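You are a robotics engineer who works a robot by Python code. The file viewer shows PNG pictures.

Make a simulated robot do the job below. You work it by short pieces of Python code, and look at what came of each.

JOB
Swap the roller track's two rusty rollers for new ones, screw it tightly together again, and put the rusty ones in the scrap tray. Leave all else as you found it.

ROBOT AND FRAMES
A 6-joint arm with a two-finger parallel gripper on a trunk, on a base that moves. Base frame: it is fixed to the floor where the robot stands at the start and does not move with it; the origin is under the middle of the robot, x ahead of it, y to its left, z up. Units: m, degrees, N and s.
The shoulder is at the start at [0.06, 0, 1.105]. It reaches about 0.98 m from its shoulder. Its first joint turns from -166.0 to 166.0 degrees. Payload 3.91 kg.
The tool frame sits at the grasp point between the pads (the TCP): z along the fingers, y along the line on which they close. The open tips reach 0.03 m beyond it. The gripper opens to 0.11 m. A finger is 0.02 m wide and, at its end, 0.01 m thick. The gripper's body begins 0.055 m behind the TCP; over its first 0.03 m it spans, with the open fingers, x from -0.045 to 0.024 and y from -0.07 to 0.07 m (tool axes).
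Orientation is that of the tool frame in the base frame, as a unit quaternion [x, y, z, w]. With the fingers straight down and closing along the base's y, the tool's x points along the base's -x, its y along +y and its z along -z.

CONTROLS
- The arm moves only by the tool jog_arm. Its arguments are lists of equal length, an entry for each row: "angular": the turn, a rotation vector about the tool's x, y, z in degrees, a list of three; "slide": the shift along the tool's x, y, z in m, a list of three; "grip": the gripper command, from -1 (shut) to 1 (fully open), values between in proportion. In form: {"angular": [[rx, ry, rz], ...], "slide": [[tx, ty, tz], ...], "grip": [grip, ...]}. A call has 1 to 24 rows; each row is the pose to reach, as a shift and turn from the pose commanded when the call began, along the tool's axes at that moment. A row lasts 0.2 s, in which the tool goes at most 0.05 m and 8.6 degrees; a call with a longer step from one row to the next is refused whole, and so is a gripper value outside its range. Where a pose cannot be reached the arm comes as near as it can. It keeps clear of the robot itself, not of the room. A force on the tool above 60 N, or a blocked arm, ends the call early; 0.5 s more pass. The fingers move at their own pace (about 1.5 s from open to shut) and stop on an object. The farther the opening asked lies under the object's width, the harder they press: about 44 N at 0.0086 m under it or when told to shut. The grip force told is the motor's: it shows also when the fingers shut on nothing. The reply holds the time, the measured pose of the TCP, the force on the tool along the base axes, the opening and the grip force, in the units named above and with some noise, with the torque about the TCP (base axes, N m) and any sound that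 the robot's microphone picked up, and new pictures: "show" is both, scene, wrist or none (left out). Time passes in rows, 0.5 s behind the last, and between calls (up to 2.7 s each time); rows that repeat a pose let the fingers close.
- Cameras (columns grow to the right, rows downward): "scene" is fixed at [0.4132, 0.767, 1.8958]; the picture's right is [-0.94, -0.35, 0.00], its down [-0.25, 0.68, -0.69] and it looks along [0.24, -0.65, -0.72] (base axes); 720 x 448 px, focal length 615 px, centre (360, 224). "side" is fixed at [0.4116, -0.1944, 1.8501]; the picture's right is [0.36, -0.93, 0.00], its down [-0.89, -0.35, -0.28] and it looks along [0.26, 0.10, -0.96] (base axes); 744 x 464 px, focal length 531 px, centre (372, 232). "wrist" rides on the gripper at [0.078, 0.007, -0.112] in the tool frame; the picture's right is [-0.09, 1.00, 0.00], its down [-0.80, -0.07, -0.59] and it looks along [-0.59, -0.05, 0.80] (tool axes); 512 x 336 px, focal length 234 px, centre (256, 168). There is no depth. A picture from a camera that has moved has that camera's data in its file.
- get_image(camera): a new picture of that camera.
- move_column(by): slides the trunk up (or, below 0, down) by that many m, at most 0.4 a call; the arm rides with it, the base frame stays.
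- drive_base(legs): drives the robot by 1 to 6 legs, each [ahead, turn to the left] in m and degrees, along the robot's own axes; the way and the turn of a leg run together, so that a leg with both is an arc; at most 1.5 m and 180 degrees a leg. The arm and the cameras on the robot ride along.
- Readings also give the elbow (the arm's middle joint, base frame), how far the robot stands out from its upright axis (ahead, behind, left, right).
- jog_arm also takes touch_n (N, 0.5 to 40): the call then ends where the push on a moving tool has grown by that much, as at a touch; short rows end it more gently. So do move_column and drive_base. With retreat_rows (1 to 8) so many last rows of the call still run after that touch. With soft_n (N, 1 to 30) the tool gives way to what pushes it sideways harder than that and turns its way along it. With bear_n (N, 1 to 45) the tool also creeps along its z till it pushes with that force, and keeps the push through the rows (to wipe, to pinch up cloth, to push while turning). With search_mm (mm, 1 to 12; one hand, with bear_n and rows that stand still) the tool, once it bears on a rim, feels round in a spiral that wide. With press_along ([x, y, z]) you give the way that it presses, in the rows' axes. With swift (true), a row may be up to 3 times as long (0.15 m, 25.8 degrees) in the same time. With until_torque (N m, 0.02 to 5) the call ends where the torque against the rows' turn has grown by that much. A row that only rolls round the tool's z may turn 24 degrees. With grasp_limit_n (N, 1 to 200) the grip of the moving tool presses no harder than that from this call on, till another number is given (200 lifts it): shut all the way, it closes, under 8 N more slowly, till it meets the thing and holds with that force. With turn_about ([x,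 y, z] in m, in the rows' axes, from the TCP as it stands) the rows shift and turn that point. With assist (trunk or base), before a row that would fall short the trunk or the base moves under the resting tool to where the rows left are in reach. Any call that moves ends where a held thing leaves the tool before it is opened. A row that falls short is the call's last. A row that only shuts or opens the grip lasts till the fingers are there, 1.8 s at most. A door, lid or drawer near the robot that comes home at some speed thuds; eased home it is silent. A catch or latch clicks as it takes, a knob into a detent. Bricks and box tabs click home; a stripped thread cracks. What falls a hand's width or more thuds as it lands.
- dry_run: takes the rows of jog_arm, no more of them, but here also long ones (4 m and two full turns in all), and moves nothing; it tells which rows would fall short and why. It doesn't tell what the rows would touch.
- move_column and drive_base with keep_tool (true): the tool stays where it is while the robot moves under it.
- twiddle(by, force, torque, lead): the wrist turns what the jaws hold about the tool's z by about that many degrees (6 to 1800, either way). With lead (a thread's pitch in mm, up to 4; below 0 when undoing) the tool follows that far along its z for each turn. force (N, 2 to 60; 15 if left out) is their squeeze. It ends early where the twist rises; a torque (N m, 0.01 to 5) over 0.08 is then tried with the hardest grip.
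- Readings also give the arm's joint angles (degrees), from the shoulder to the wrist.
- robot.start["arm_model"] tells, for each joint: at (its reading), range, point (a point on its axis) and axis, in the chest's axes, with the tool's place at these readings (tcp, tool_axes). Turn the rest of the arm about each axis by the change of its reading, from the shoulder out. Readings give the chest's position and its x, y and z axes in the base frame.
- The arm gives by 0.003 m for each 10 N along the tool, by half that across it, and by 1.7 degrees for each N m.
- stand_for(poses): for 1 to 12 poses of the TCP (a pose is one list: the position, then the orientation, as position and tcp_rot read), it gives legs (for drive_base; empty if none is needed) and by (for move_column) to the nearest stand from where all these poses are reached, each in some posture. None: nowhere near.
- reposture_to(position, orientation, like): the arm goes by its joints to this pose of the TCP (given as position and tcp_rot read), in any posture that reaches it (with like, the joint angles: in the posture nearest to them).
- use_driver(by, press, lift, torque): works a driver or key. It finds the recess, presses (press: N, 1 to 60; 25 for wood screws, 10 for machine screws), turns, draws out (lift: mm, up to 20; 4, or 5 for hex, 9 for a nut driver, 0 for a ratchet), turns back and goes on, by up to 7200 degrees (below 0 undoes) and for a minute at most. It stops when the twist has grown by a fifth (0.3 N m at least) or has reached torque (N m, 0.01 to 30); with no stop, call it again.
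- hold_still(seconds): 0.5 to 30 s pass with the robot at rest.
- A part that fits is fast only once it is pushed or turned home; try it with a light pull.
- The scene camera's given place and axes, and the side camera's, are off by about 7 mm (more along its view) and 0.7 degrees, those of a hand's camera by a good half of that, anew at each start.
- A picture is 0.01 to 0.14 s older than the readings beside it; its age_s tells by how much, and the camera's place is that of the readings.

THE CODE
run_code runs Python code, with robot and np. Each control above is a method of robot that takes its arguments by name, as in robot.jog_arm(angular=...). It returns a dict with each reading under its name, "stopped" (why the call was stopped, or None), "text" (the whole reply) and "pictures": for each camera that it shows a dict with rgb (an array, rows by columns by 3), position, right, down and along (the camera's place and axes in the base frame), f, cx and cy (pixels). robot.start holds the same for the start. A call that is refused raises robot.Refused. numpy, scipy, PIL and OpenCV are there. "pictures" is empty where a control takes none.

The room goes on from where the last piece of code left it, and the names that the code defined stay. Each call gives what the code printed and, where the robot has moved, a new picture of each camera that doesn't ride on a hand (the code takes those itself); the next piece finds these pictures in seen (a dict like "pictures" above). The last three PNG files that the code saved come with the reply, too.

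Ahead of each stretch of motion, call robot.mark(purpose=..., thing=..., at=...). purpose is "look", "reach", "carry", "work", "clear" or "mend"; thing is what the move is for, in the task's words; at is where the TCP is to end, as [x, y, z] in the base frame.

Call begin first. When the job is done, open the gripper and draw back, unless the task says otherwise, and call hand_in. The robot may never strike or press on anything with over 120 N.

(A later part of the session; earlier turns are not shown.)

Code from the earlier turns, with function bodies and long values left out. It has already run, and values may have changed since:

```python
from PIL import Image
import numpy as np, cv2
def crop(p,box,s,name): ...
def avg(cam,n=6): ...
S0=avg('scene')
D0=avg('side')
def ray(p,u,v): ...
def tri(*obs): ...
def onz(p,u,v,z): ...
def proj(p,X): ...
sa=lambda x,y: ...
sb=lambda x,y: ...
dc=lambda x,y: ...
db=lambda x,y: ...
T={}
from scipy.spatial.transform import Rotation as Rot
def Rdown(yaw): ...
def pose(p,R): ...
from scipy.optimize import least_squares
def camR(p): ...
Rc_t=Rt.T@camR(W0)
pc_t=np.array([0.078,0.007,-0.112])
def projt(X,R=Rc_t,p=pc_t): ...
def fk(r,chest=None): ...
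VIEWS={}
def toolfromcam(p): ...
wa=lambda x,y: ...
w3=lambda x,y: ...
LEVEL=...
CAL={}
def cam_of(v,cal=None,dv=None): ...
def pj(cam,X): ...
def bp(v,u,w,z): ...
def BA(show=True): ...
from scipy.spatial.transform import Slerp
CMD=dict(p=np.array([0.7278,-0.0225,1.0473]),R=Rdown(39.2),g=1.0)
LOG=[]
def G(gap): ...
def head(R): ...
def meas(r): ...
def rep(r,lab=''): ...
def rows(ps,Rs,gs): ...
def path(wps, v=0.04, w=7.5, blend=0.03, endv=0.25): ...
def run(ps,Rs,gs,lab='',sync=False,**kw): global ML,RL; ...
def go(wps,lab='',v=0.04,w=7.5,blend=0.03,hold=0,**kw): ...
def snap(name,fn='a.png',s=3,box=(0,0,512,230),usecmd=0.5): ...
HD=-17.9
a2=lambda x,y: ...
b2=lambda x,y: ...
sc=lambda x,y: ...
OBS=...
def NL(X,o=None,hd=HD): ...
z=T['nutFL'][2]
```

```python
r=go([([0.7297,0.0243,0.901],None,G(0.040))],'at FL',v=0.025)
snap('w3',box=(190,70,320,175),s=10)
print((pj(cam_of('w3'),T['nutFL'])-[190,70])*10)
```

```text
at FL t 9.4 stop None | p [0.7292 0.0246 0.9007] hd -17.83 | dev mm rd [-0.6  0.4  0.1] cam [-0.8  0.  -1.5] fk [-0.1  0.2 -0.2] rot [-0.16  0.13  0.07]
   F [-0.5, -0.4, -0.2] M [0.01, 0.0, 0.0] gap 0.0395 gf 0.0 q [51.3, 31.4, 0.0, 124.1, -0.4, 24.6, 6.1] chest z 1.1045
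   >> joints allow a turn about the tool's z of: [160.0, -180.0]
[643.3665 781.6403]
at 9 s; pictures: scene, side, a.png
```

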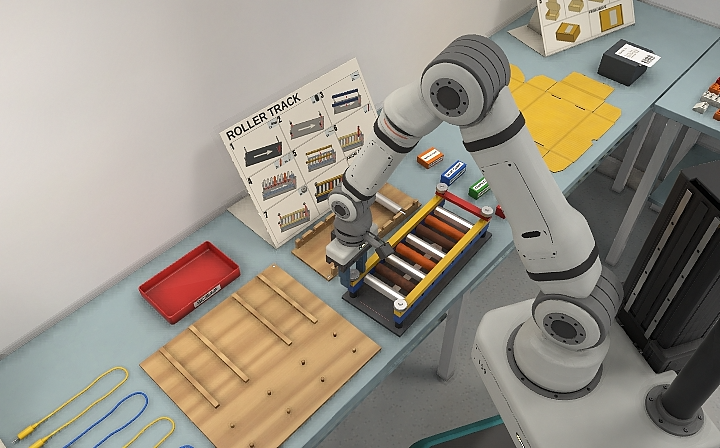

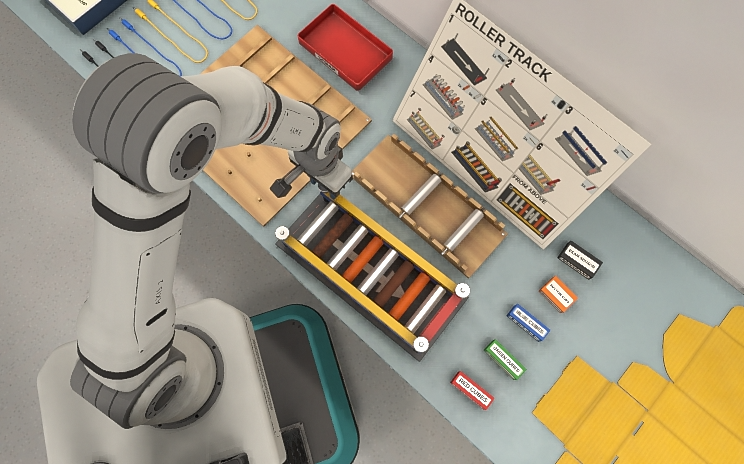

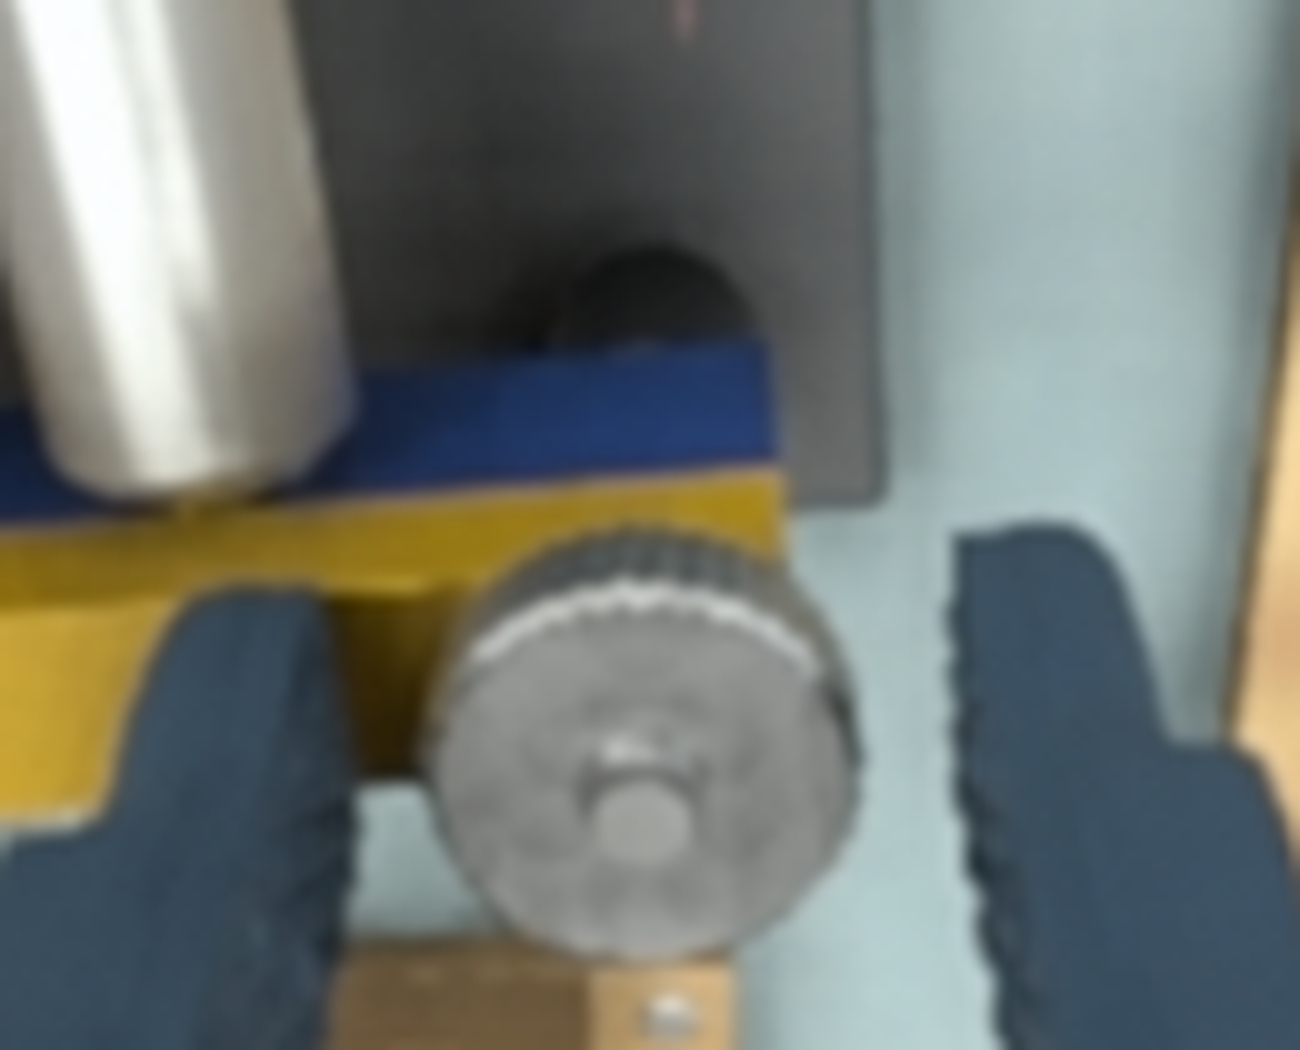

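```python
a3=lambda x,y:(190+x/10,70+y/10)
OBS+=[('w3','nutFL',*a3(643,786),.4),('w3','rscrew',*a3(670,1016),.5),('w3','ybot',*a3(781,467),.4),('w3','bbot',*a3(765,340),.4),('w3','baseFL',*a3(886,500),.5),
('w3','studFL',*a3(643,822),.4),('w2','studFL',*a2(646,545),.4)]
T['studFL']=T['nutFL']+[0,0,.004]
BA(); print(T['nutFL'],T['studFL'],T['ybot'])
robot.mark(purpose='work',thing='far left thumb nut',at=[0.7297,0.0243,0.915])
r=robot.twiddle(by=-1800,force=20,torque=1.0,lead=-1.25); ML=rep(r,'undo FL')
p=avg('wrist',2); crop(p,(150,40,360,200),6,'a.png')
```

```text
S [-0.9992  2.7046  2.4406] [-0.6119 -0.8882 -0.2766]
D [2.9776 2.5563 1.5442] [-0.1588 -0.0174  0.2118]
W [ 1.9196 -1.8547  6.2547] [ 0.017  -0.3818 -0.0629]
rms 0.371414040879966 fing [-0.2 -0.8  0.5  0.4 -0.2 -1.  -0.3  1.6]
[0.7297 0.0242 0.8826] [0.7288 0.0246 0.8883] [0.7259 0.036  0.8532]
undo FL t 82.2 stop None | p [0.7285 0.0241 0.9043] hd 142.00 | dev mm rd [-1.7 -0.1  3.3] cam [-0.2 -1.6  3.9] fk [-1.   0.4  3.1] rot [ -0.86  -0.03 159.89]
   F [-0.01, 0.02, 0.19] M [-0.01, 0.03, -0.01] gap 0.0424 gf 0.1 q [51.4, 30.7, 0.0, 124.7, 0.1, 24.0, -154.2] chest z 1.1045
   >> fingers rolled: -1060.0
   >> strokes: 7
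at 82 s; pictures: scene, side, a.png
```

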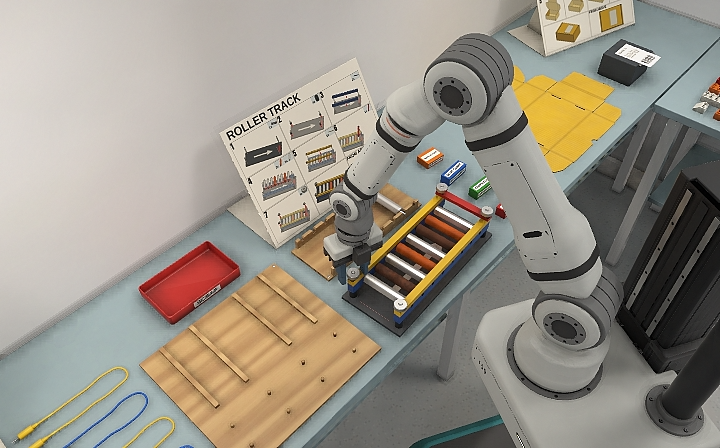

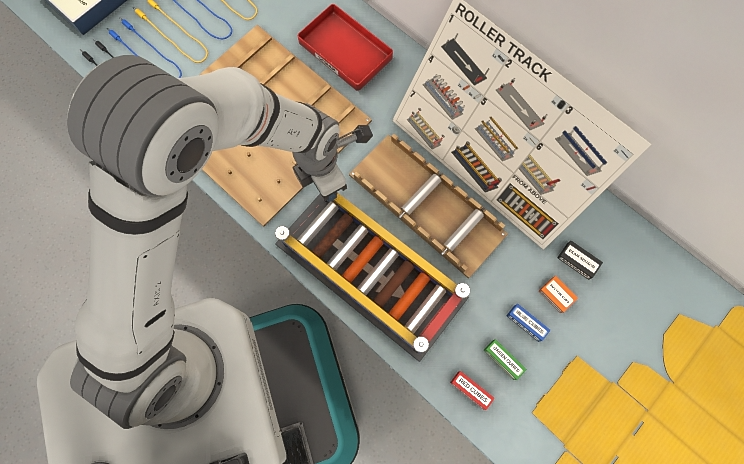

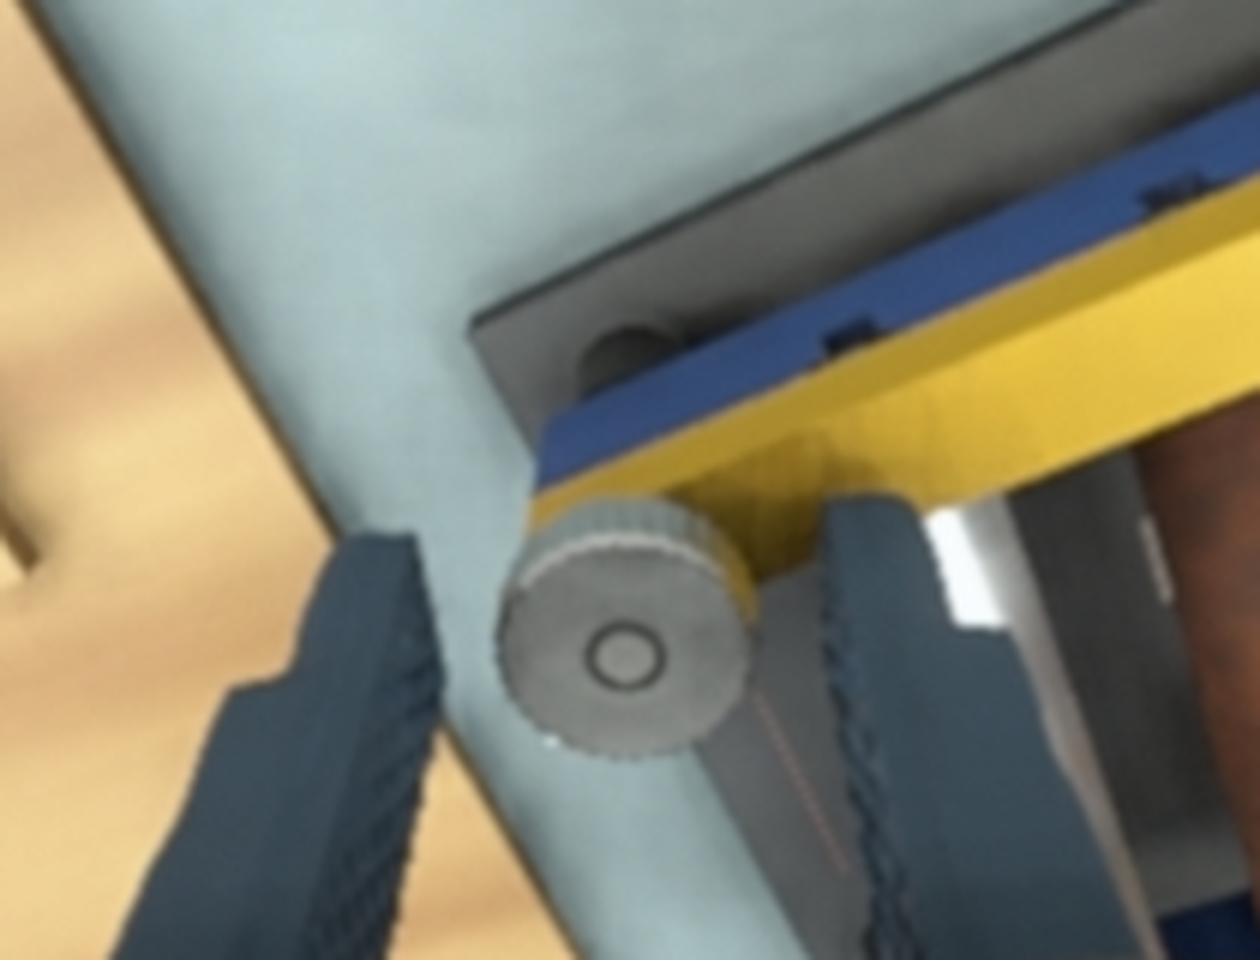

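```python
import time
def tilt(R): z=R.as_matrix()[:,2];return np.degrees(z[:2]).round(2)
print('tilt',tilt(ML['R']))
VIEWS['w4']=dict(p=ML['p'],R=ML['R'],rgb=p['rgb'])
a4=lambda x,y:(150+x/6,40+y/6)
OBS+=[('w4','studFL',*a4(625,657),.4),('w4','baseFL',*a4(470,335),.7)]
BA(); print(T['nutFL'],T['studFL'])
t0=time.time()
r=robot.twiddle(by=-1800,force=15,lead=-1.25); ML=rep(r,'undo FL'); print('tilt',tilt(ML['R']),time.time()-t0)
p=avg('wrist',2); crop(p,(150,40,360,200),6,'a.png')
```

```text
tilt [ 0.6  -0.09]
S [-1.0063  3.0179  2.4687] [-0.5919 -0.8773 -0.3007]
D [3.1345 2.3482 1.1812] [-0.1843 -0.0135  0.1937]
W [ 1.8782 -1.7428  6.1885] [ 0.0689 -0.4088 -0.1076]
rms 0.37933091305032623 fing [ 0.2 -0.8  0.8  0.4  0.  -0.8 -0.   1.8]
[0.7296 0.024  0.8825] [0.729  0.0243 0.8878]
undo FL t 124.9 stop it has come off its thread and is still held | p [0.7293 0.0241 0.9114] hd 142.70 | dev mm rd [-1.  -1.2 10.5] cam [ 1.   0.6 10.7] fk [-0.5  0.7 10.2] rot [ -1.24   0.05 160.59]
   F [0.2, 0.1, -0.2] M [-0.02, -0.01, 0.0] gap 0.0271 gf 12.6 q [51.3, 29.7, 0.0, 124.8, -0.1, 24.6, -154.7] chest z 1.1045
   >> fingers rolled: -540.0
   >> strokes: 4
   >> stopped: it has come off its thread and is still held
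tilt [ 0.85 -0.18] 47.769593238830566
at 125 s; pictures: scene, side, a.png
```

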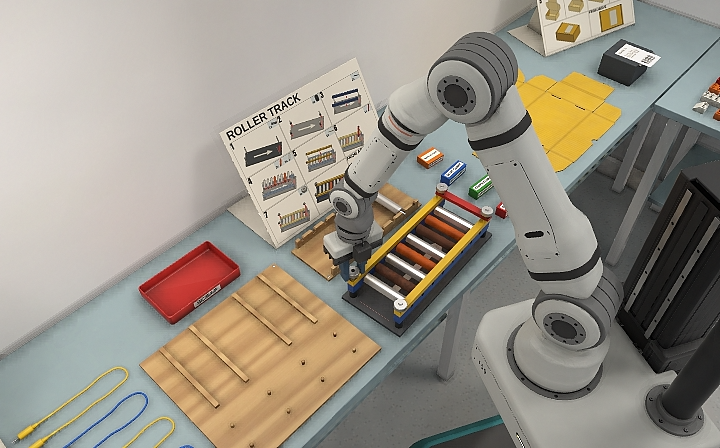

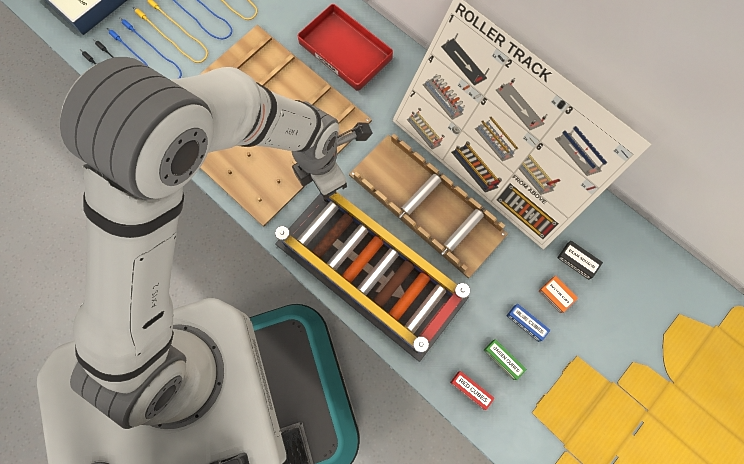

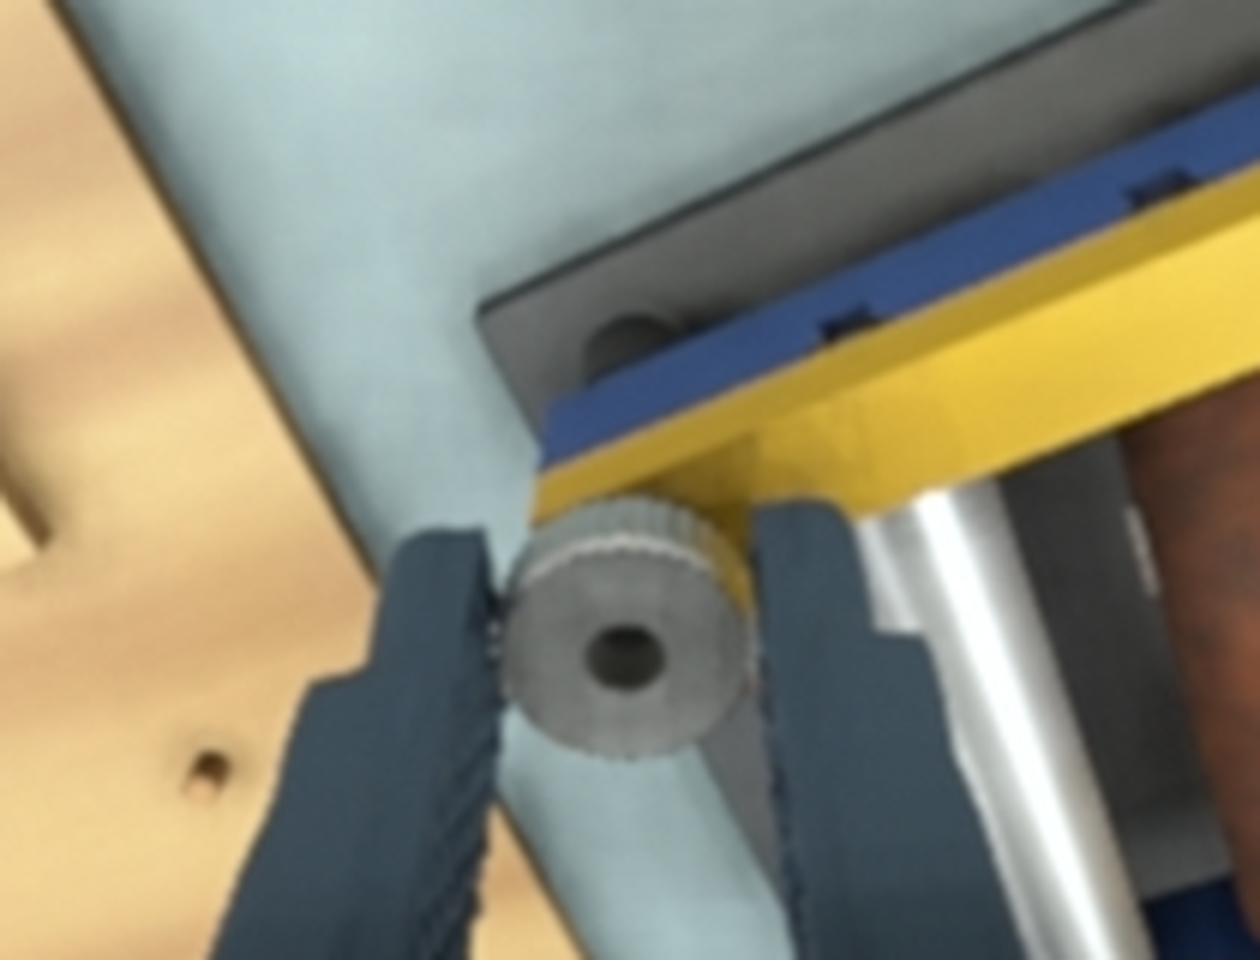

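```python
def sync(g=None):
    CMD.update(p=ML['p'].copy(),R=ML['R'])
    if g is not None: CMD['g']=g
sync(-1.0)
robot.mark(purpose='carry',thing='far left thumb nut',at=[0.7274,0.1341,0.841])
p0=CMD['p'].copy()
r=go([(p0+[0,0,0.012],Rdown(142.7),-1),(p0+[0,0,0.030],Rdown(142.7),-1),([0.7274,0.11,0.935],Rdown(100),-1),([0.7274,0.1341,0.872],Rdown(72),-1)],'over p2',v=0.03,blend=0.012,grasp_limit_n=20)
print('tilt',tilt(ML['R']))
snap('w5',box=(150,40,360,200),s=6)
print((pj(cam_of('w5'),T['p2'])-[150,40])*6)
crop(VIEWS['w5']['rgb'],(0,0,512,230),3,'b.png')
```

```text
over p2 t 127.8 stop None | p [0.7263 0.134  0.8714] hd 72.02 | dev mm rd [-1.4  0.2 -1.4] cam [-0.4 -1.1  0.6] fk [-1.2  0.1 -0.4] rot [-0.03 -0.01  0.02]
   F [0.5, 0.5, 0.0] M [0.0, -0.01, 0.03] gap 0.0272 gf 17.2 q [36.5, 34.5, 0.0, 126.2, -0.2, 19.3, -69.1] chest z 1.1045
   >> joints allow a turn about the tool's z of: [240.0, -100.0]
tilt [ 0.01 -0.03]
[628.412  483.9859]
at 128 s; pictures: scene, side, a.png, b.png
```

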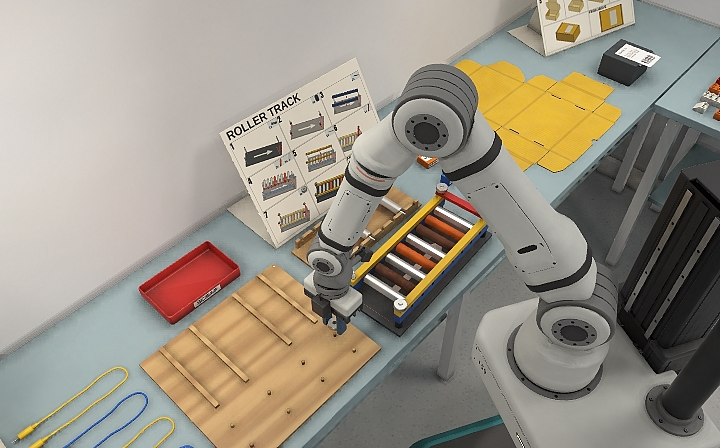

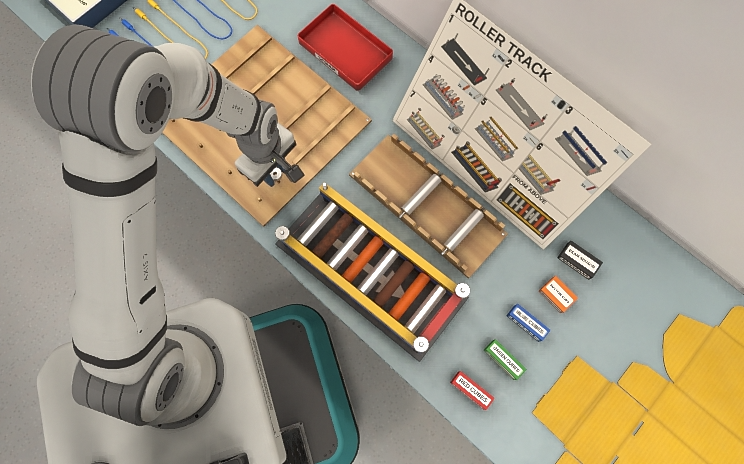

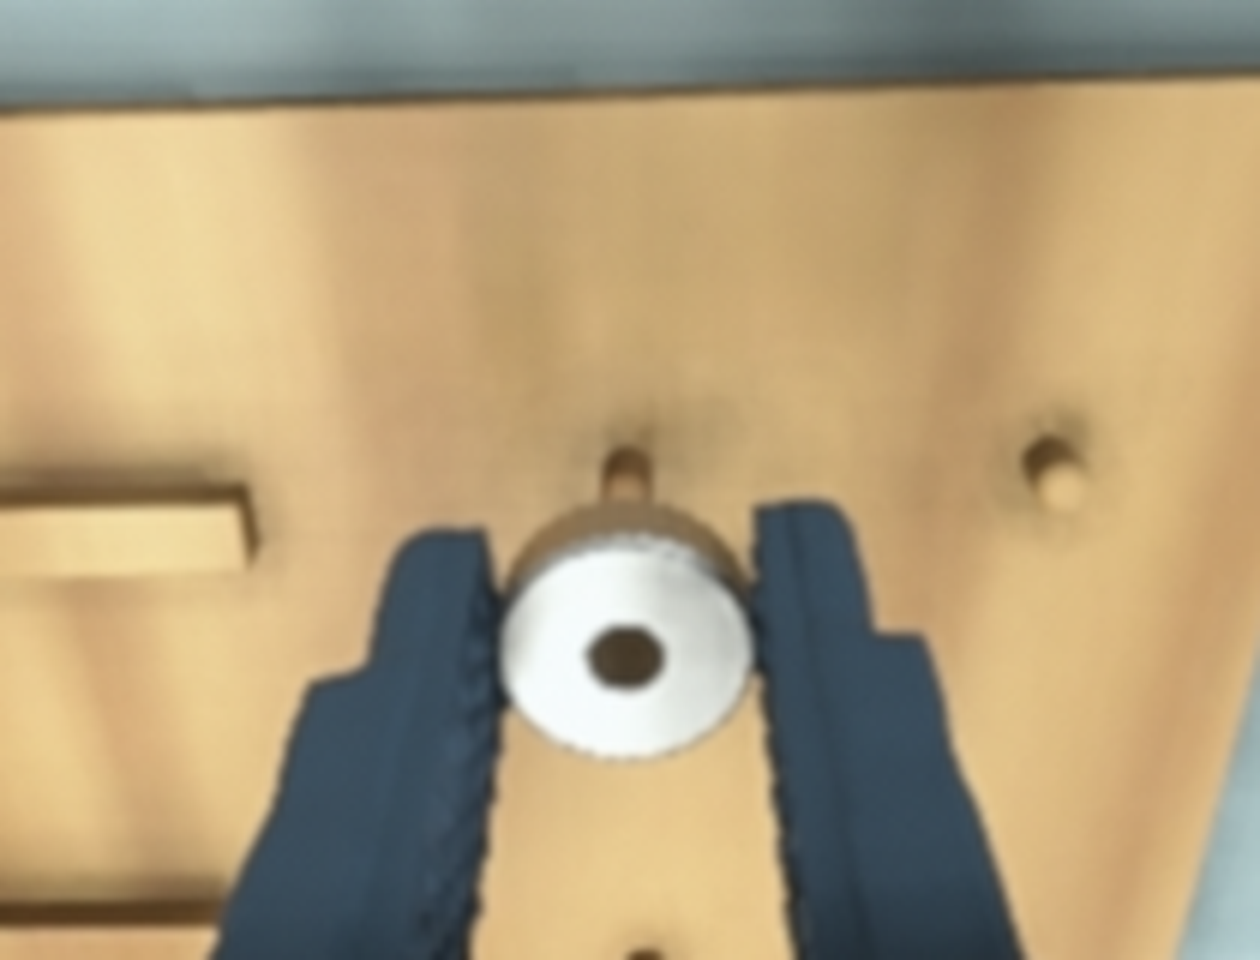

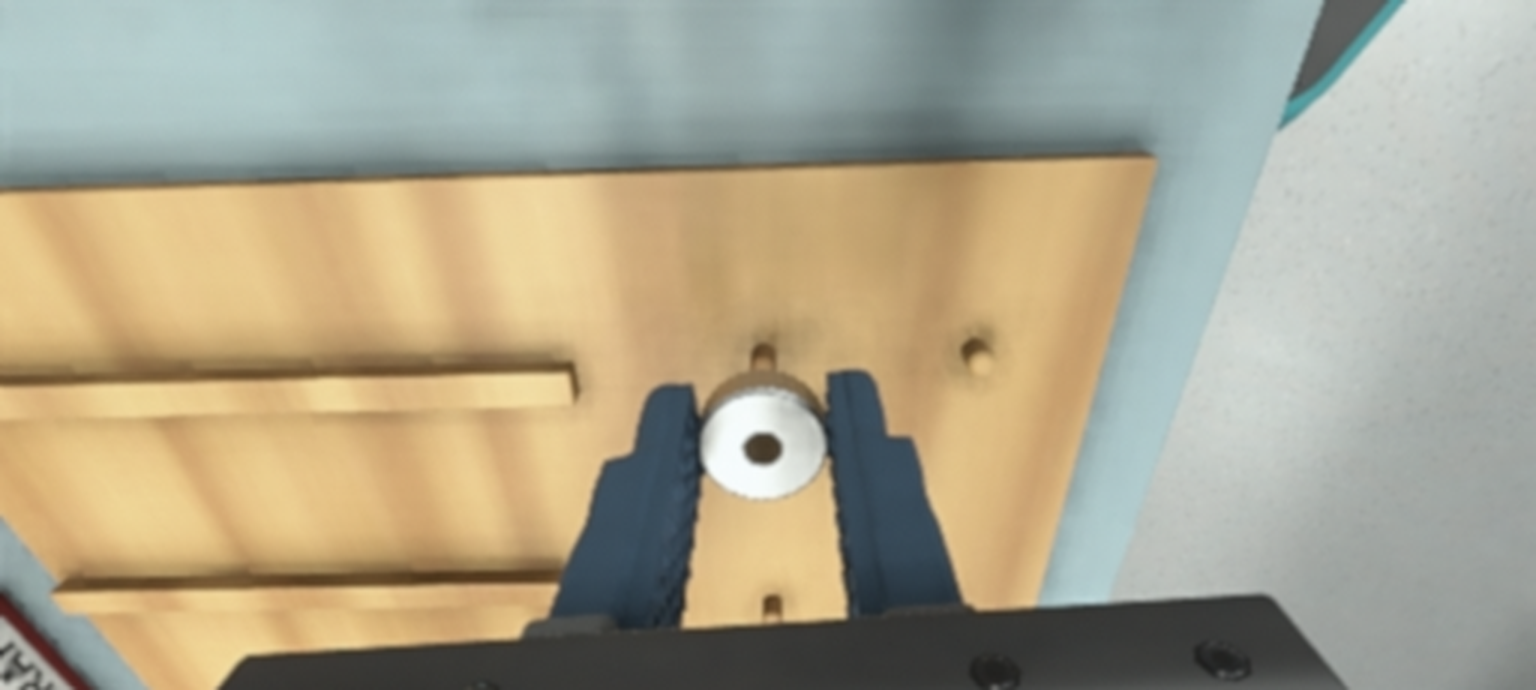

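```python
from PIL import ImageDraw
CMD['p']=CMD['p']+0.7*(ML['p']-CMD['p']); CMD['var']=0.35**2
VIEWS['w5']['p']=CMD['p'].copy()
def circ(c,r,n=48):
    a=np.linspace(0,2*np.pi,n);return np.array(c)+r*np.c_[np.cos(a),np.sin(a),0*a]
def over(v,box,s,lines,rgb=None):
    im=Image.fromarray(rgb if rgb is not None else (VIEWS[v]['rgb'] if v in VIEWS else {'S':S0,'D':D0}[v]['rgb'])).crop(box)
    im=im.resize((im.width*s,im.height*s),Image.BICUBIC);d=ImageDraw.Draw(im)
    for L in lines:
        q=(pj(cam_of(v),L)-box[:2])*s;d.line([tuple(x) for x in q],fill=(0,255,0),width=1)
    return im
def mosaic(ims,fn,cols=3):
    w=max(i.width for i in ims);h=max(i.height for i in ims);rows_=(len(ims)+cols-1)//cols
    M=Image.new('RGB',(w*min(cols,len(ims)),h*rows_))
    for k,i in enumerate(ims): M.paste(i,((k%cols)*w,(k//cols)*h))
    M.save(fn)
def around(v,X,h=14,s=16,lines=(),rgb=None):
    c=pj(cam_of(v),X).round().astype(int);return over(v,(c[0]-h,c[1]-h,c[0]+h,c[1]+h),s,lines,rgb)
OBS+=[('w5','p1',*a4(1062,488),.4),('w5','p2',*a4(627,496),.6),('w5','bcornNR',*w3(1157,156),.5),('w5','bat1n',*a4(225,535),1)]
OBS[:]=[(v,n,u,w,(1.0 if v in 'SD' and n[0]=='p' else s)) for v,n,u,w,s in OBS]
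BA()
for k in('p1','p2','p3','p4','bcornNR','bat1n','nutFL','studFL'): print(k,T[k])
peg=lambda k:[circ(T[k],.003),circ([*T[k][:2],0.8045],.003)]
mosaic([around(v,T[k],lines=peg(k)) for v,k in[('w5','p2'),('w5','p1'),('w5','p4'),('w2','p2'),('w2','p4'),('w1','p1')]],'a.png')
def intool(u,v,z):
    c=CAL['W'];o=pc_t+Rc_t@c[:3];R_=Rc_t@Rot.from_rotvec(c[3:]).as_matrix();d=R_@np.array([(u-256)/233.5,(v-168)/233.5,1]);return o+d*(z-o[2])/d[2]
print('nut in tool',intool(*a4(625.5,657),0.0185),intool(*a4(625.5,657),0.0175))
```

```text
S [-1.0778  3.2768  2.7928] [-0.5928 -0.8702 -0.244 ]
D [2.2806 2.8816 1.3713] [-0.1606  0.0154  0.2208]
W [ 1.7007 -1.9211  5.7589] [ 0.025  -0.3534 -0.0057]
rms 0.3659316373364073 fing [ 0.4 -0.4  1.   0.7 -0.3 -0.7 -0.3  1.8]
p1 [0.6764 0.155  0.8143]
p2 [0.7273 0.1344 0.8143]
p3 [0.709  0.2377 0.8143]
p4 [0.7601 0.2182 0.8143]
bcornNR [0.6282 0.1255 0.806 ]
bat1n [0.7779 0.1195 0.813 ]
nutFL [0.7295 0.0242 0.8826]
studFL [0.729  0.0244 0.8876]
nut in tool [-0.001  -0.0003  0.0185] [-0.0004 -0.0002  0.0175]
at 128 s; pictures: a.png
```

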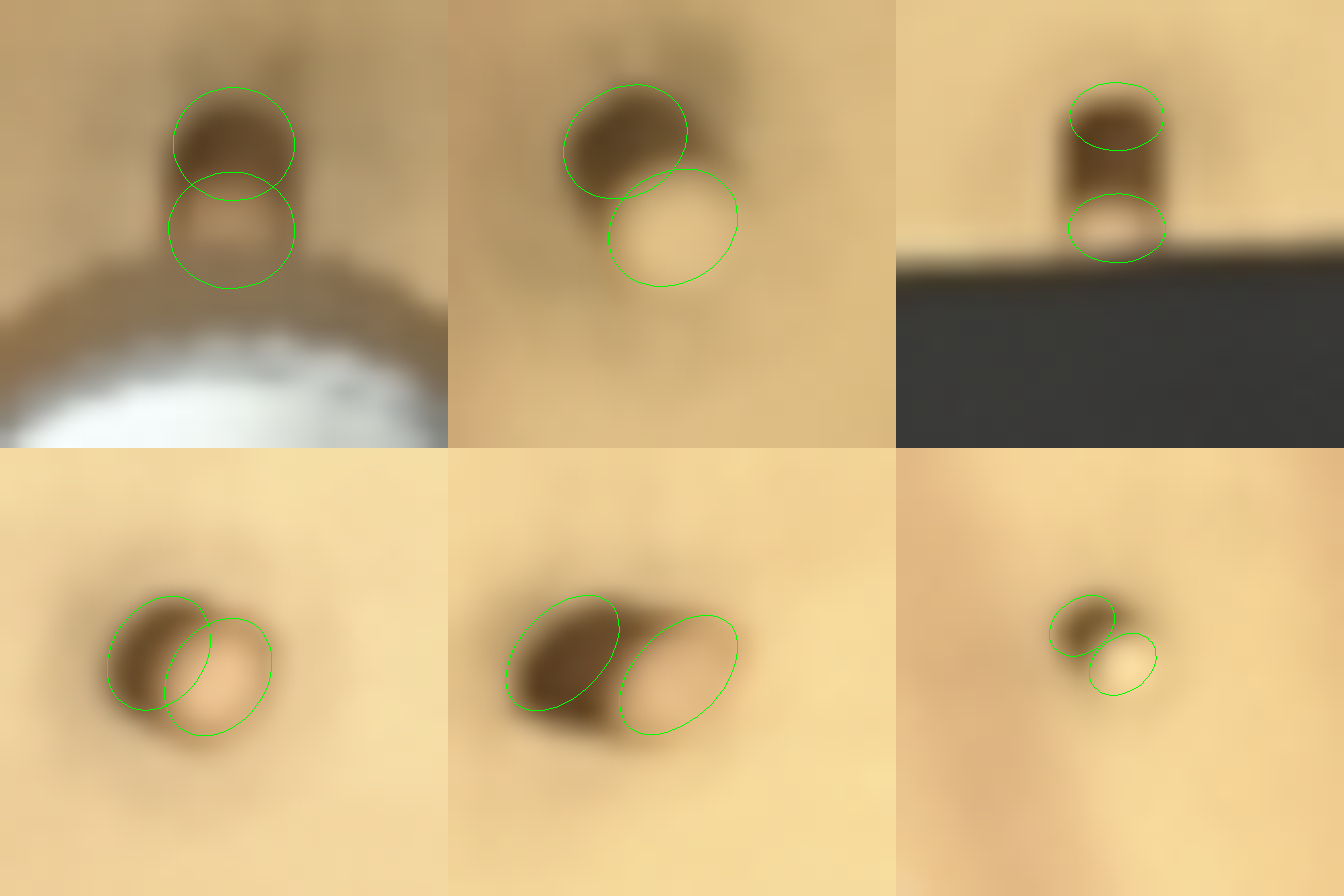

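```python
def filt(q=0.2):
    v=CMD.get('var',0.45**2)+q**2;K=v/(v+0.45**2);CMD['p']=CMD['p']+K*(ML['p']-CMD['p']);CMD['var']=v*(1-K)
def line(pts_steps,R=None,g=None):
    ps=[];p=CMD['p']
    for q,step in pts_steps:
        q=np.array(q,float);n=max(1,int(np.ceil(np.linalg.norm(q-p)/step)));ps+=[p+(q-p)*(i+1)/n for i in range(n)];p=q
    return ps,[R if R is not None else CMD['R']]*len(ps),[CMD['g'] if g is None else g]*len(ps)
r=run(*line([([0.7272,0.1338,0.856],0.005),([0.7272,0.1338,0.839],0.002)]),'down on p2',touch_n=3)
crop(avg('wrist',2),(150,40,360,200),6,'a.png')
```

```text
down on p2 t 131.2 stop stopped in row 13: the force on the tool changed by as much as was asked; the commanded pose now lies on the row's line, as far along as the tool got | p [0.7271 0.135  0.8396] hd 72.15 | dev mm rd [-1.2  1.4  0.4] cam [1.  0.7 0.9] fk [0.7 1.2 0.8] rot [-0.04  0.01  0.15]
   F [-0.2, 0.0, -0.6] M [0.04, -0.01, 0.0] gap 0.0272 gf 16.9 q [36.4, 39.2, 0.0, 125.3, -0.2, 15.5, -69.1] chest z 1.1045
   >> joints allow a turn about the tool's z of: [240.0, -100.0]
   >> stopped in row 13: the force on the tool changed by as much as was asked; the commanded pose now lies on the row's line, as far along as the tool got
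   (synced)
at 131 s; pictures: scene, side, a.png
```

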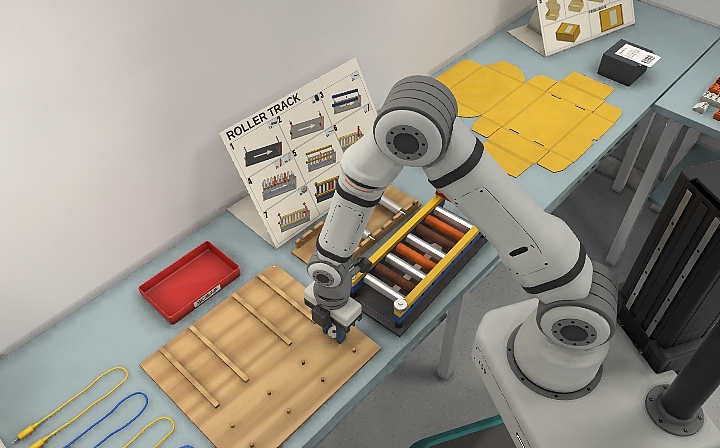

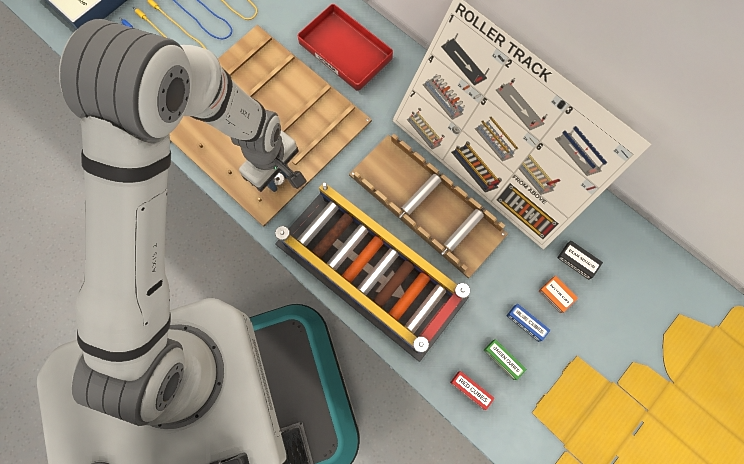

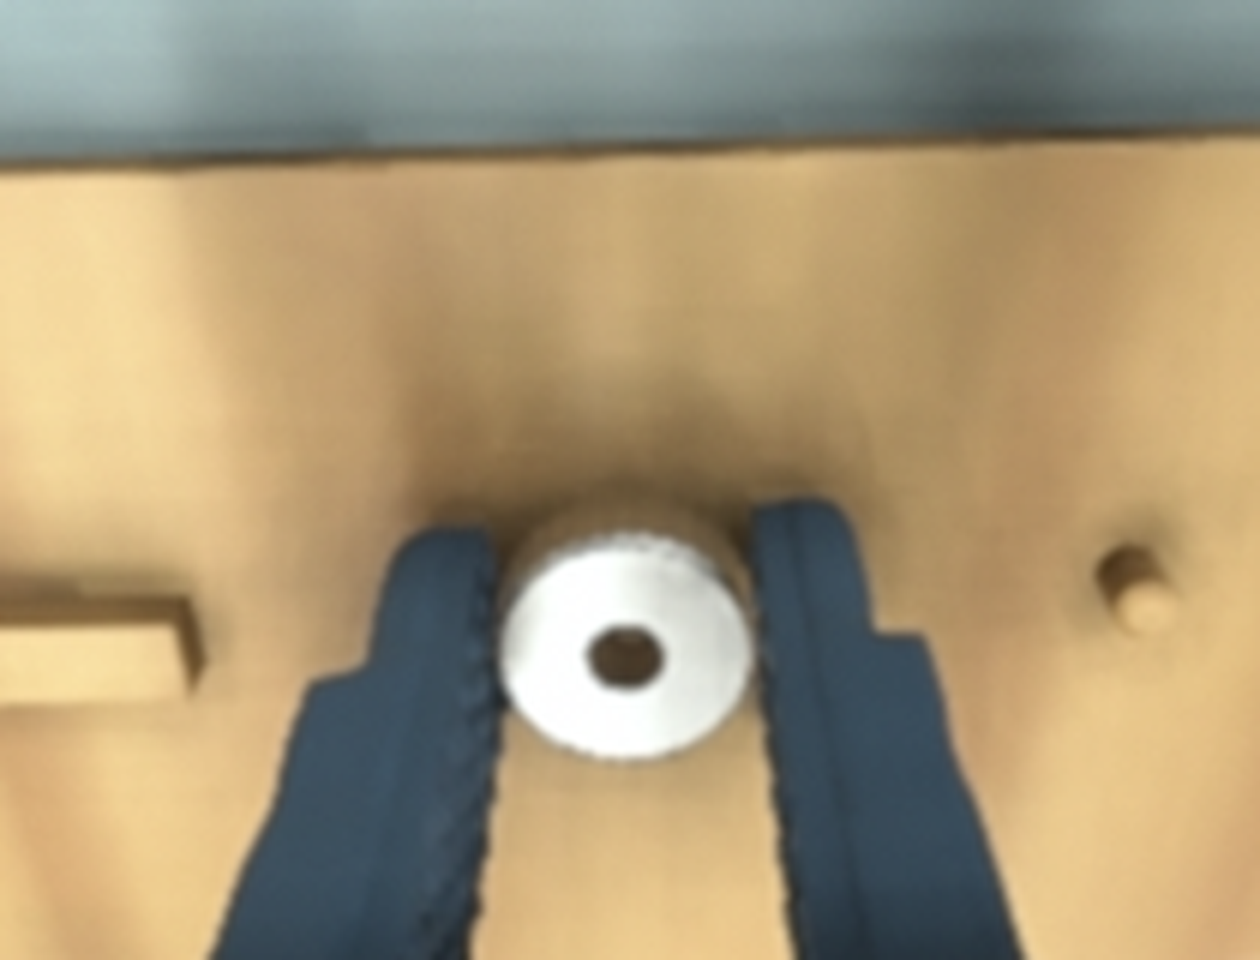

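```python
CMD['p'][:2]=[0.7272,0.1344]; CMD['var']=0.35**2
PARK={'FL':np.array([0.7272,0.1344,0.8396])}
def ik(p,R,cz=1.1049,q0=None):
    q0=np.array(RL['joint angles']) if q0 is None else q0
    def f(x):
        q=np.insert(x,2,0);pp,RR=fk({'joint angles':q},np.array([0.2646,0.0766,cz]));return np.r_[pp-p,(RR*R.inv()).as_rotvec()*0.3]
    s=least_squares(f,np.delete(q0,2));return s.x.round(1),round(float(np.linalg.norm(s.fun)),4)
for cz in(1.1049,1.0):
  for n,p,h in[('NL',[0.612,0.0627,0.901],-18),('NLlow',[0.612,0.0627,0.89],-18),('NR',[0.5106,-0.2517,0.908],-18),('FR',[0.6288,-0.29,0.908],-18),('p1',[0.6764,0.155,0.84],72),('railN',[0.561,-0.094,0.885],72),('rol2',[0.647,-0.03,0.865],-18),('tray',[1.07,0.125,0.845],72),('lane',[0.95,0.19,0.845],72)]:
    print(cz,n,ik(np.array(p),Rdown(h),cz))
```

```text
1.1049 NL (array([ 49. ,  22.7, 144.9,   0. ,  12.3,   8.2]), 0.0)
1.1049 NLlow (array([ 49. ,  24.8, 144.9,   0. ,  10.3,   8.2]), 0.0)
1.1049 NR (array([100.7,  29.5, 126.1,   0. ,  24.4, -43.4]), 0.0)
1.1049 FR (array([ 91.1,  37.8, 108. ,   0. ,  34.2, -33.8]), 0.0)
1.1049 p1 (array([ 32.9,  36.6, 133.8,   0. ,   9.6, -65.7]), 0.0)
1.1049 railN (array([  79.1,   26.9,  141.6,    0. ,   11.6, -111.8]), 0.0)
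1.1049 rol2 (array([ 62.5,  32.5, 134.7,   0. ,  12.9,  -5.3]), 0.0)
1.1049 tray (array([ 38.5,  78.8,  32. ,   0. ,  69.2, -71.2]), 0.0)
1.1049 lane (array([ 32.5,  57.5,  78.1,   0. ,  44.4, -65.3]), 0.0)
1.0 NL (array([ 49. ,   4.9, 142. ,   0. ,  33.1,   8.2]), 0.0)
1.0 NLlow (array([ 49. ,   6.6, 142.6,   0. ,  30.9,   8.2]), 0.0)
1.0 NR (array([100.7,  16.6, 123.4,   0. ,  39.9, -43.4]), 0.0)
1.0 FR (array([ 91.1,  27.5, 105.5,   0. ,  47. , -33.8]), 0.0)
1.0 p1 (array([ 32.9,  20.2, 134.2,   0. ,  25.6, -65.7]), 0.0)
1.0 railN (array([  79.1,    9.5,  139.6,    0. ,   30.8, -111.8]), 0.0)
1.0 rol2 (array([ 62.5,  16.5, 133.8,   0. ,  29.6,  -5.3]), 0.0)
1.0 tray (array([ 38.5,  70.7,  32.3,   0. ,  77. , -71.2]), 0.0)
1.0 lane (array([ 32.5,  48.1,  78.2,   0. ,  53.6, -65.3]), 0.0)
at 131 s; pictures: none, as the robot has not moved
```

```python
def grip(g,n=1,lab='grip',**kw):
    return run([CMD['p']]*n,[CMD['R']]*n,[g]*n,lab,**kw)
robot.mark(purpose='clear',thing='far left thumb nut',at=CMD['p'].tolist())
grip(G(0.040))
n=T['nutNL']; print(n)
robot.mark(purpose='reach',thing='near left thumb nut',at=[n[0],n[1],0.901])
p0=CMD['p'].copy()
r=go([(p0+[0,0,0.035],None,None),([0.69,0.12,0.945],Rdown(40),None),([n[0],n[1],0.945],Rdown(HD+6),None),([n[0],n[1],0.901],Rdown(HD),None)],'at NL',v=0.035,blend=0.015); filt()
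snap('w6',box=(150,40,360,200),s=6,usecmd=1)
def nutcheck(v,k,fn='b.png'):
    around(v,T[k],h=30,s=16,lines=[circ(T[k],.014),circ(T[k],.0042),circ(T[k]+[0,0,.005],.003)]).save(fn)
    print('box origin',pj(cam_of(v),T[k]).round()-30)
nutcheck('w6','nutNL')
```

```text
grip t 131.8 stop None | p [0.727  0.1351 0.8392] hd 72.15 | dev mm rd [-1.1  0.9 -0.4] cam [1.1 0.2 0.1] fk [ 0.2  0.6 -0.6] rot [-0.04  0.04  0.15]
   F [-0.15, 0.16, 0.25] M [0.0, 0.03, -0.03] gap 0.0401 gf 0.1 q [36.4, 39.3, 0.0, 125.3, -0.2, 15.5, -69.1] chest z 1.1045
   >> joints allow a turn about the tool's z of: [240.0, -100.0]
[0.6118 0.0628 0.8826]
at NL t 135.5 stop None | p [0.6113 0.0628 0.9009] hd -17.60 | dev mm rd [-1.   0.  -0.3] cam [0.6 0.2 0.1] fk [-0.6 -0.2  0.1] rot [-0.08  0.04  0.3 ]
   F [0.9, -0.3, -0.4] M [-0.01, 0.0, 0.01] gap 0.0401 gf 0.1 q [49.0, 22.7, 0.0, 145.0, -0.4, 12.4, 8.3] chest z 1.1045
   >> joints allow a turn about the tool's z of: [160.0, -180.0]
box origin [225. 118.]
at 135 s; pictures: scene, side, a.png, b.png
```

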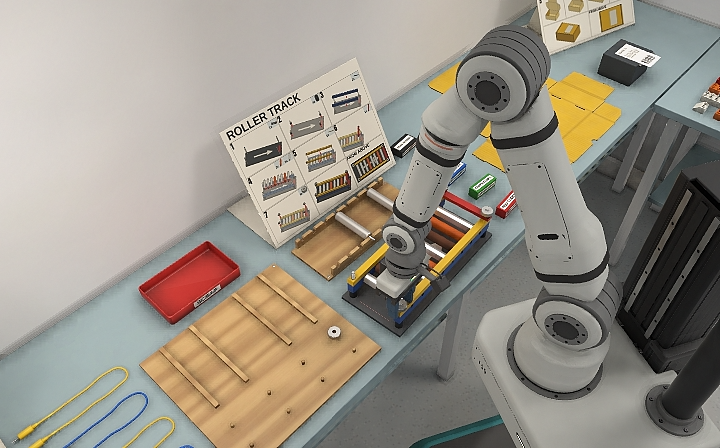

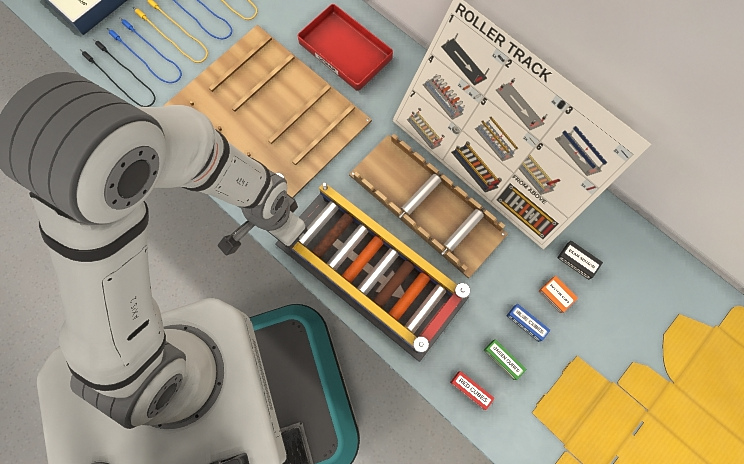

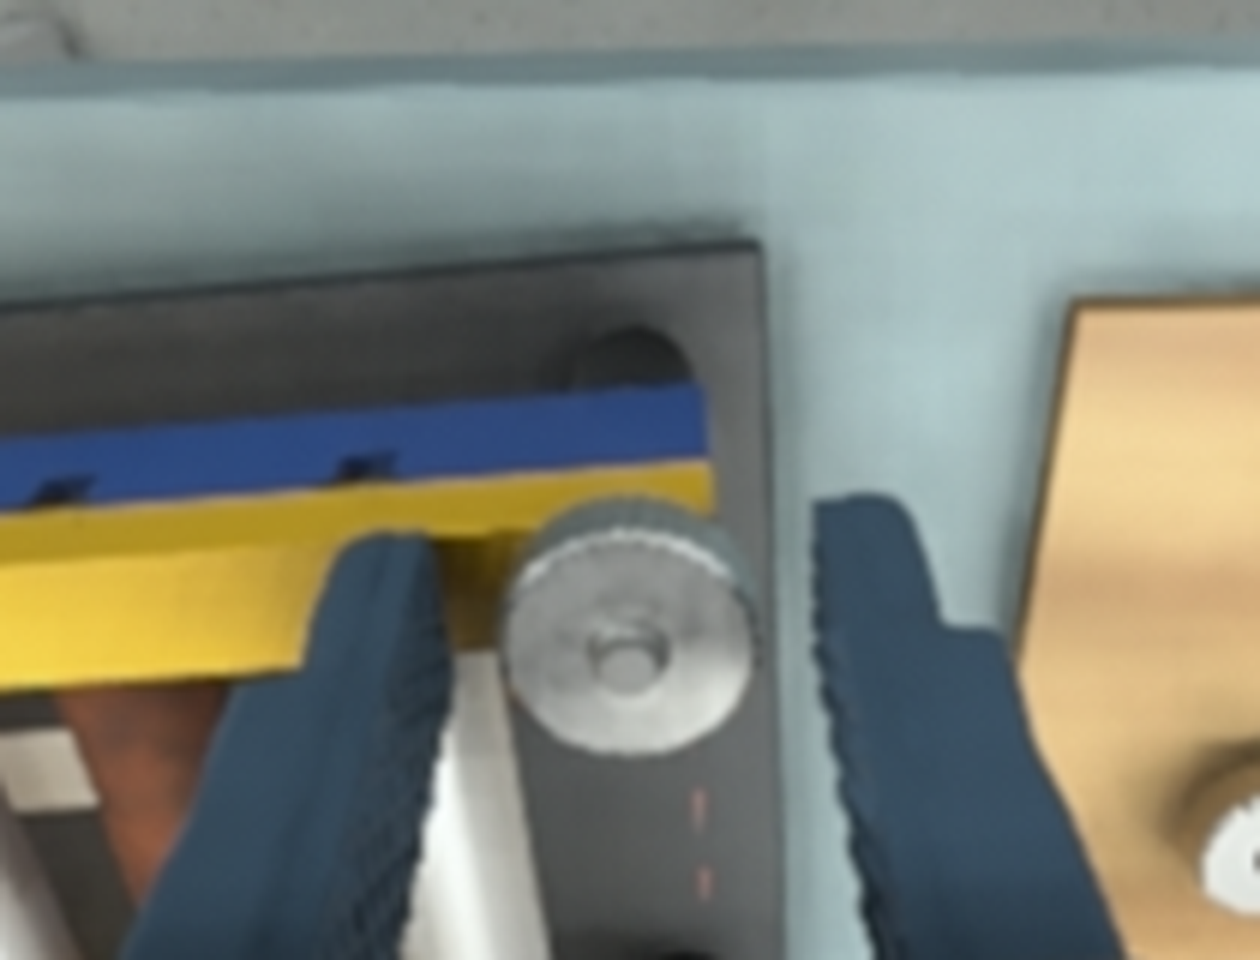

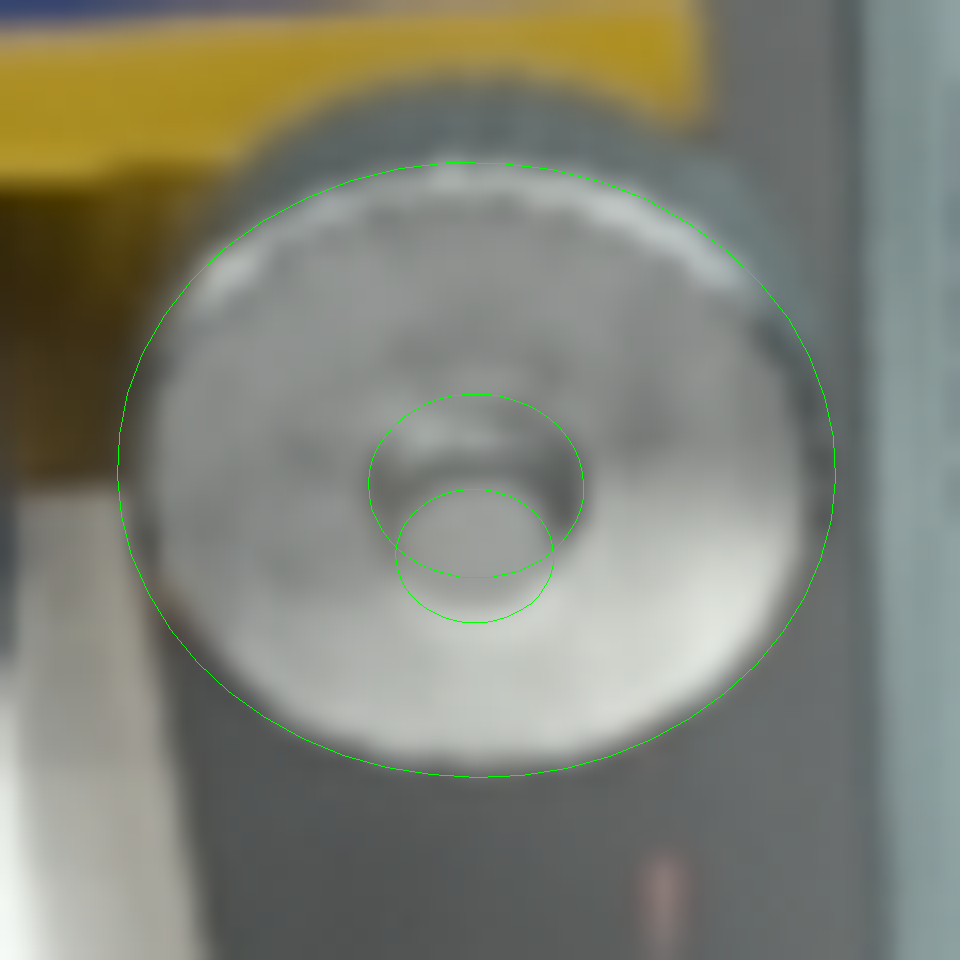

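```python
OBS+=[('w6','nutNL',225+476/16,118+483/16,.4),('w6','bcornNR',*a4(1075,307),.5)]
def undo(lab):
    global ML,RL
    r=robot.twiddle(by=-1800,force=20,torque=1.0,lead=-1.25); ML=rep(r,lab); RL=r; print('tilt',tilt(ML['R']))
    if not r['stopped']:
        r=robot.twiddle(by=-1800,force=15,lead=-1.25); ML=rep(r,lab); RL=r; print('tilt',tilt(ML['R']))
    crop(avg('wrist',2),(150,40,360,200),6,'a.png'); return r
robot.mark(purpose='work',thing='near left thumb nut',at=[n[0],n[1],0.911])
r=undo('undo NL')
```

```text
undo NL t 207.4 stop None | p [0.6111 0.0629 0.9049] hd 142.30 | dev mm rd [-0.2  0.2  4.1] cam [-0.2 -0.6  3.9] fk [-0.9  0.4  3.6] rot [  0.12  -0.5  160.2 ]
   F [-0.15, -0.18, 0.08] M [-0.01, -0.01, -0.02] gap 0.0422 gf 0.1 q [49.2, 22.0, 0.0, 145.1, 1.5, 13.0, -153.7] chest z 1.1045
   >> fingers rolled: -1060.0
   >> strokes: 7
tilt [-0.03  0.36]
undo NL t 250.8 stop it has come off its thread and is still held | p [0.6107 0.0638 0.911 ] hd 142.67 | dev mm rd [-1.6  1.6  9.8] cam [ 0.5  0.8 10.5] fk [-0.6  0.3  9.9] rot [  0.38  -0.47 160.56]
   F [-0.3, 0.5, -0.8] M [0.0, -0.01, -0.02] gap 0.0267 gf 12.2 q [49.2, 20.9, 0.0, 144.9, 1.3, 14.5, -153.9] chest z 1.1045
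   >> fingers rolled: -540.0
   >> strokes: 4
   >> stopped: it has come off its thread and is still held
tilt [-0.21  0.37]
at 251 s; pictures: scene, side, a.png
```

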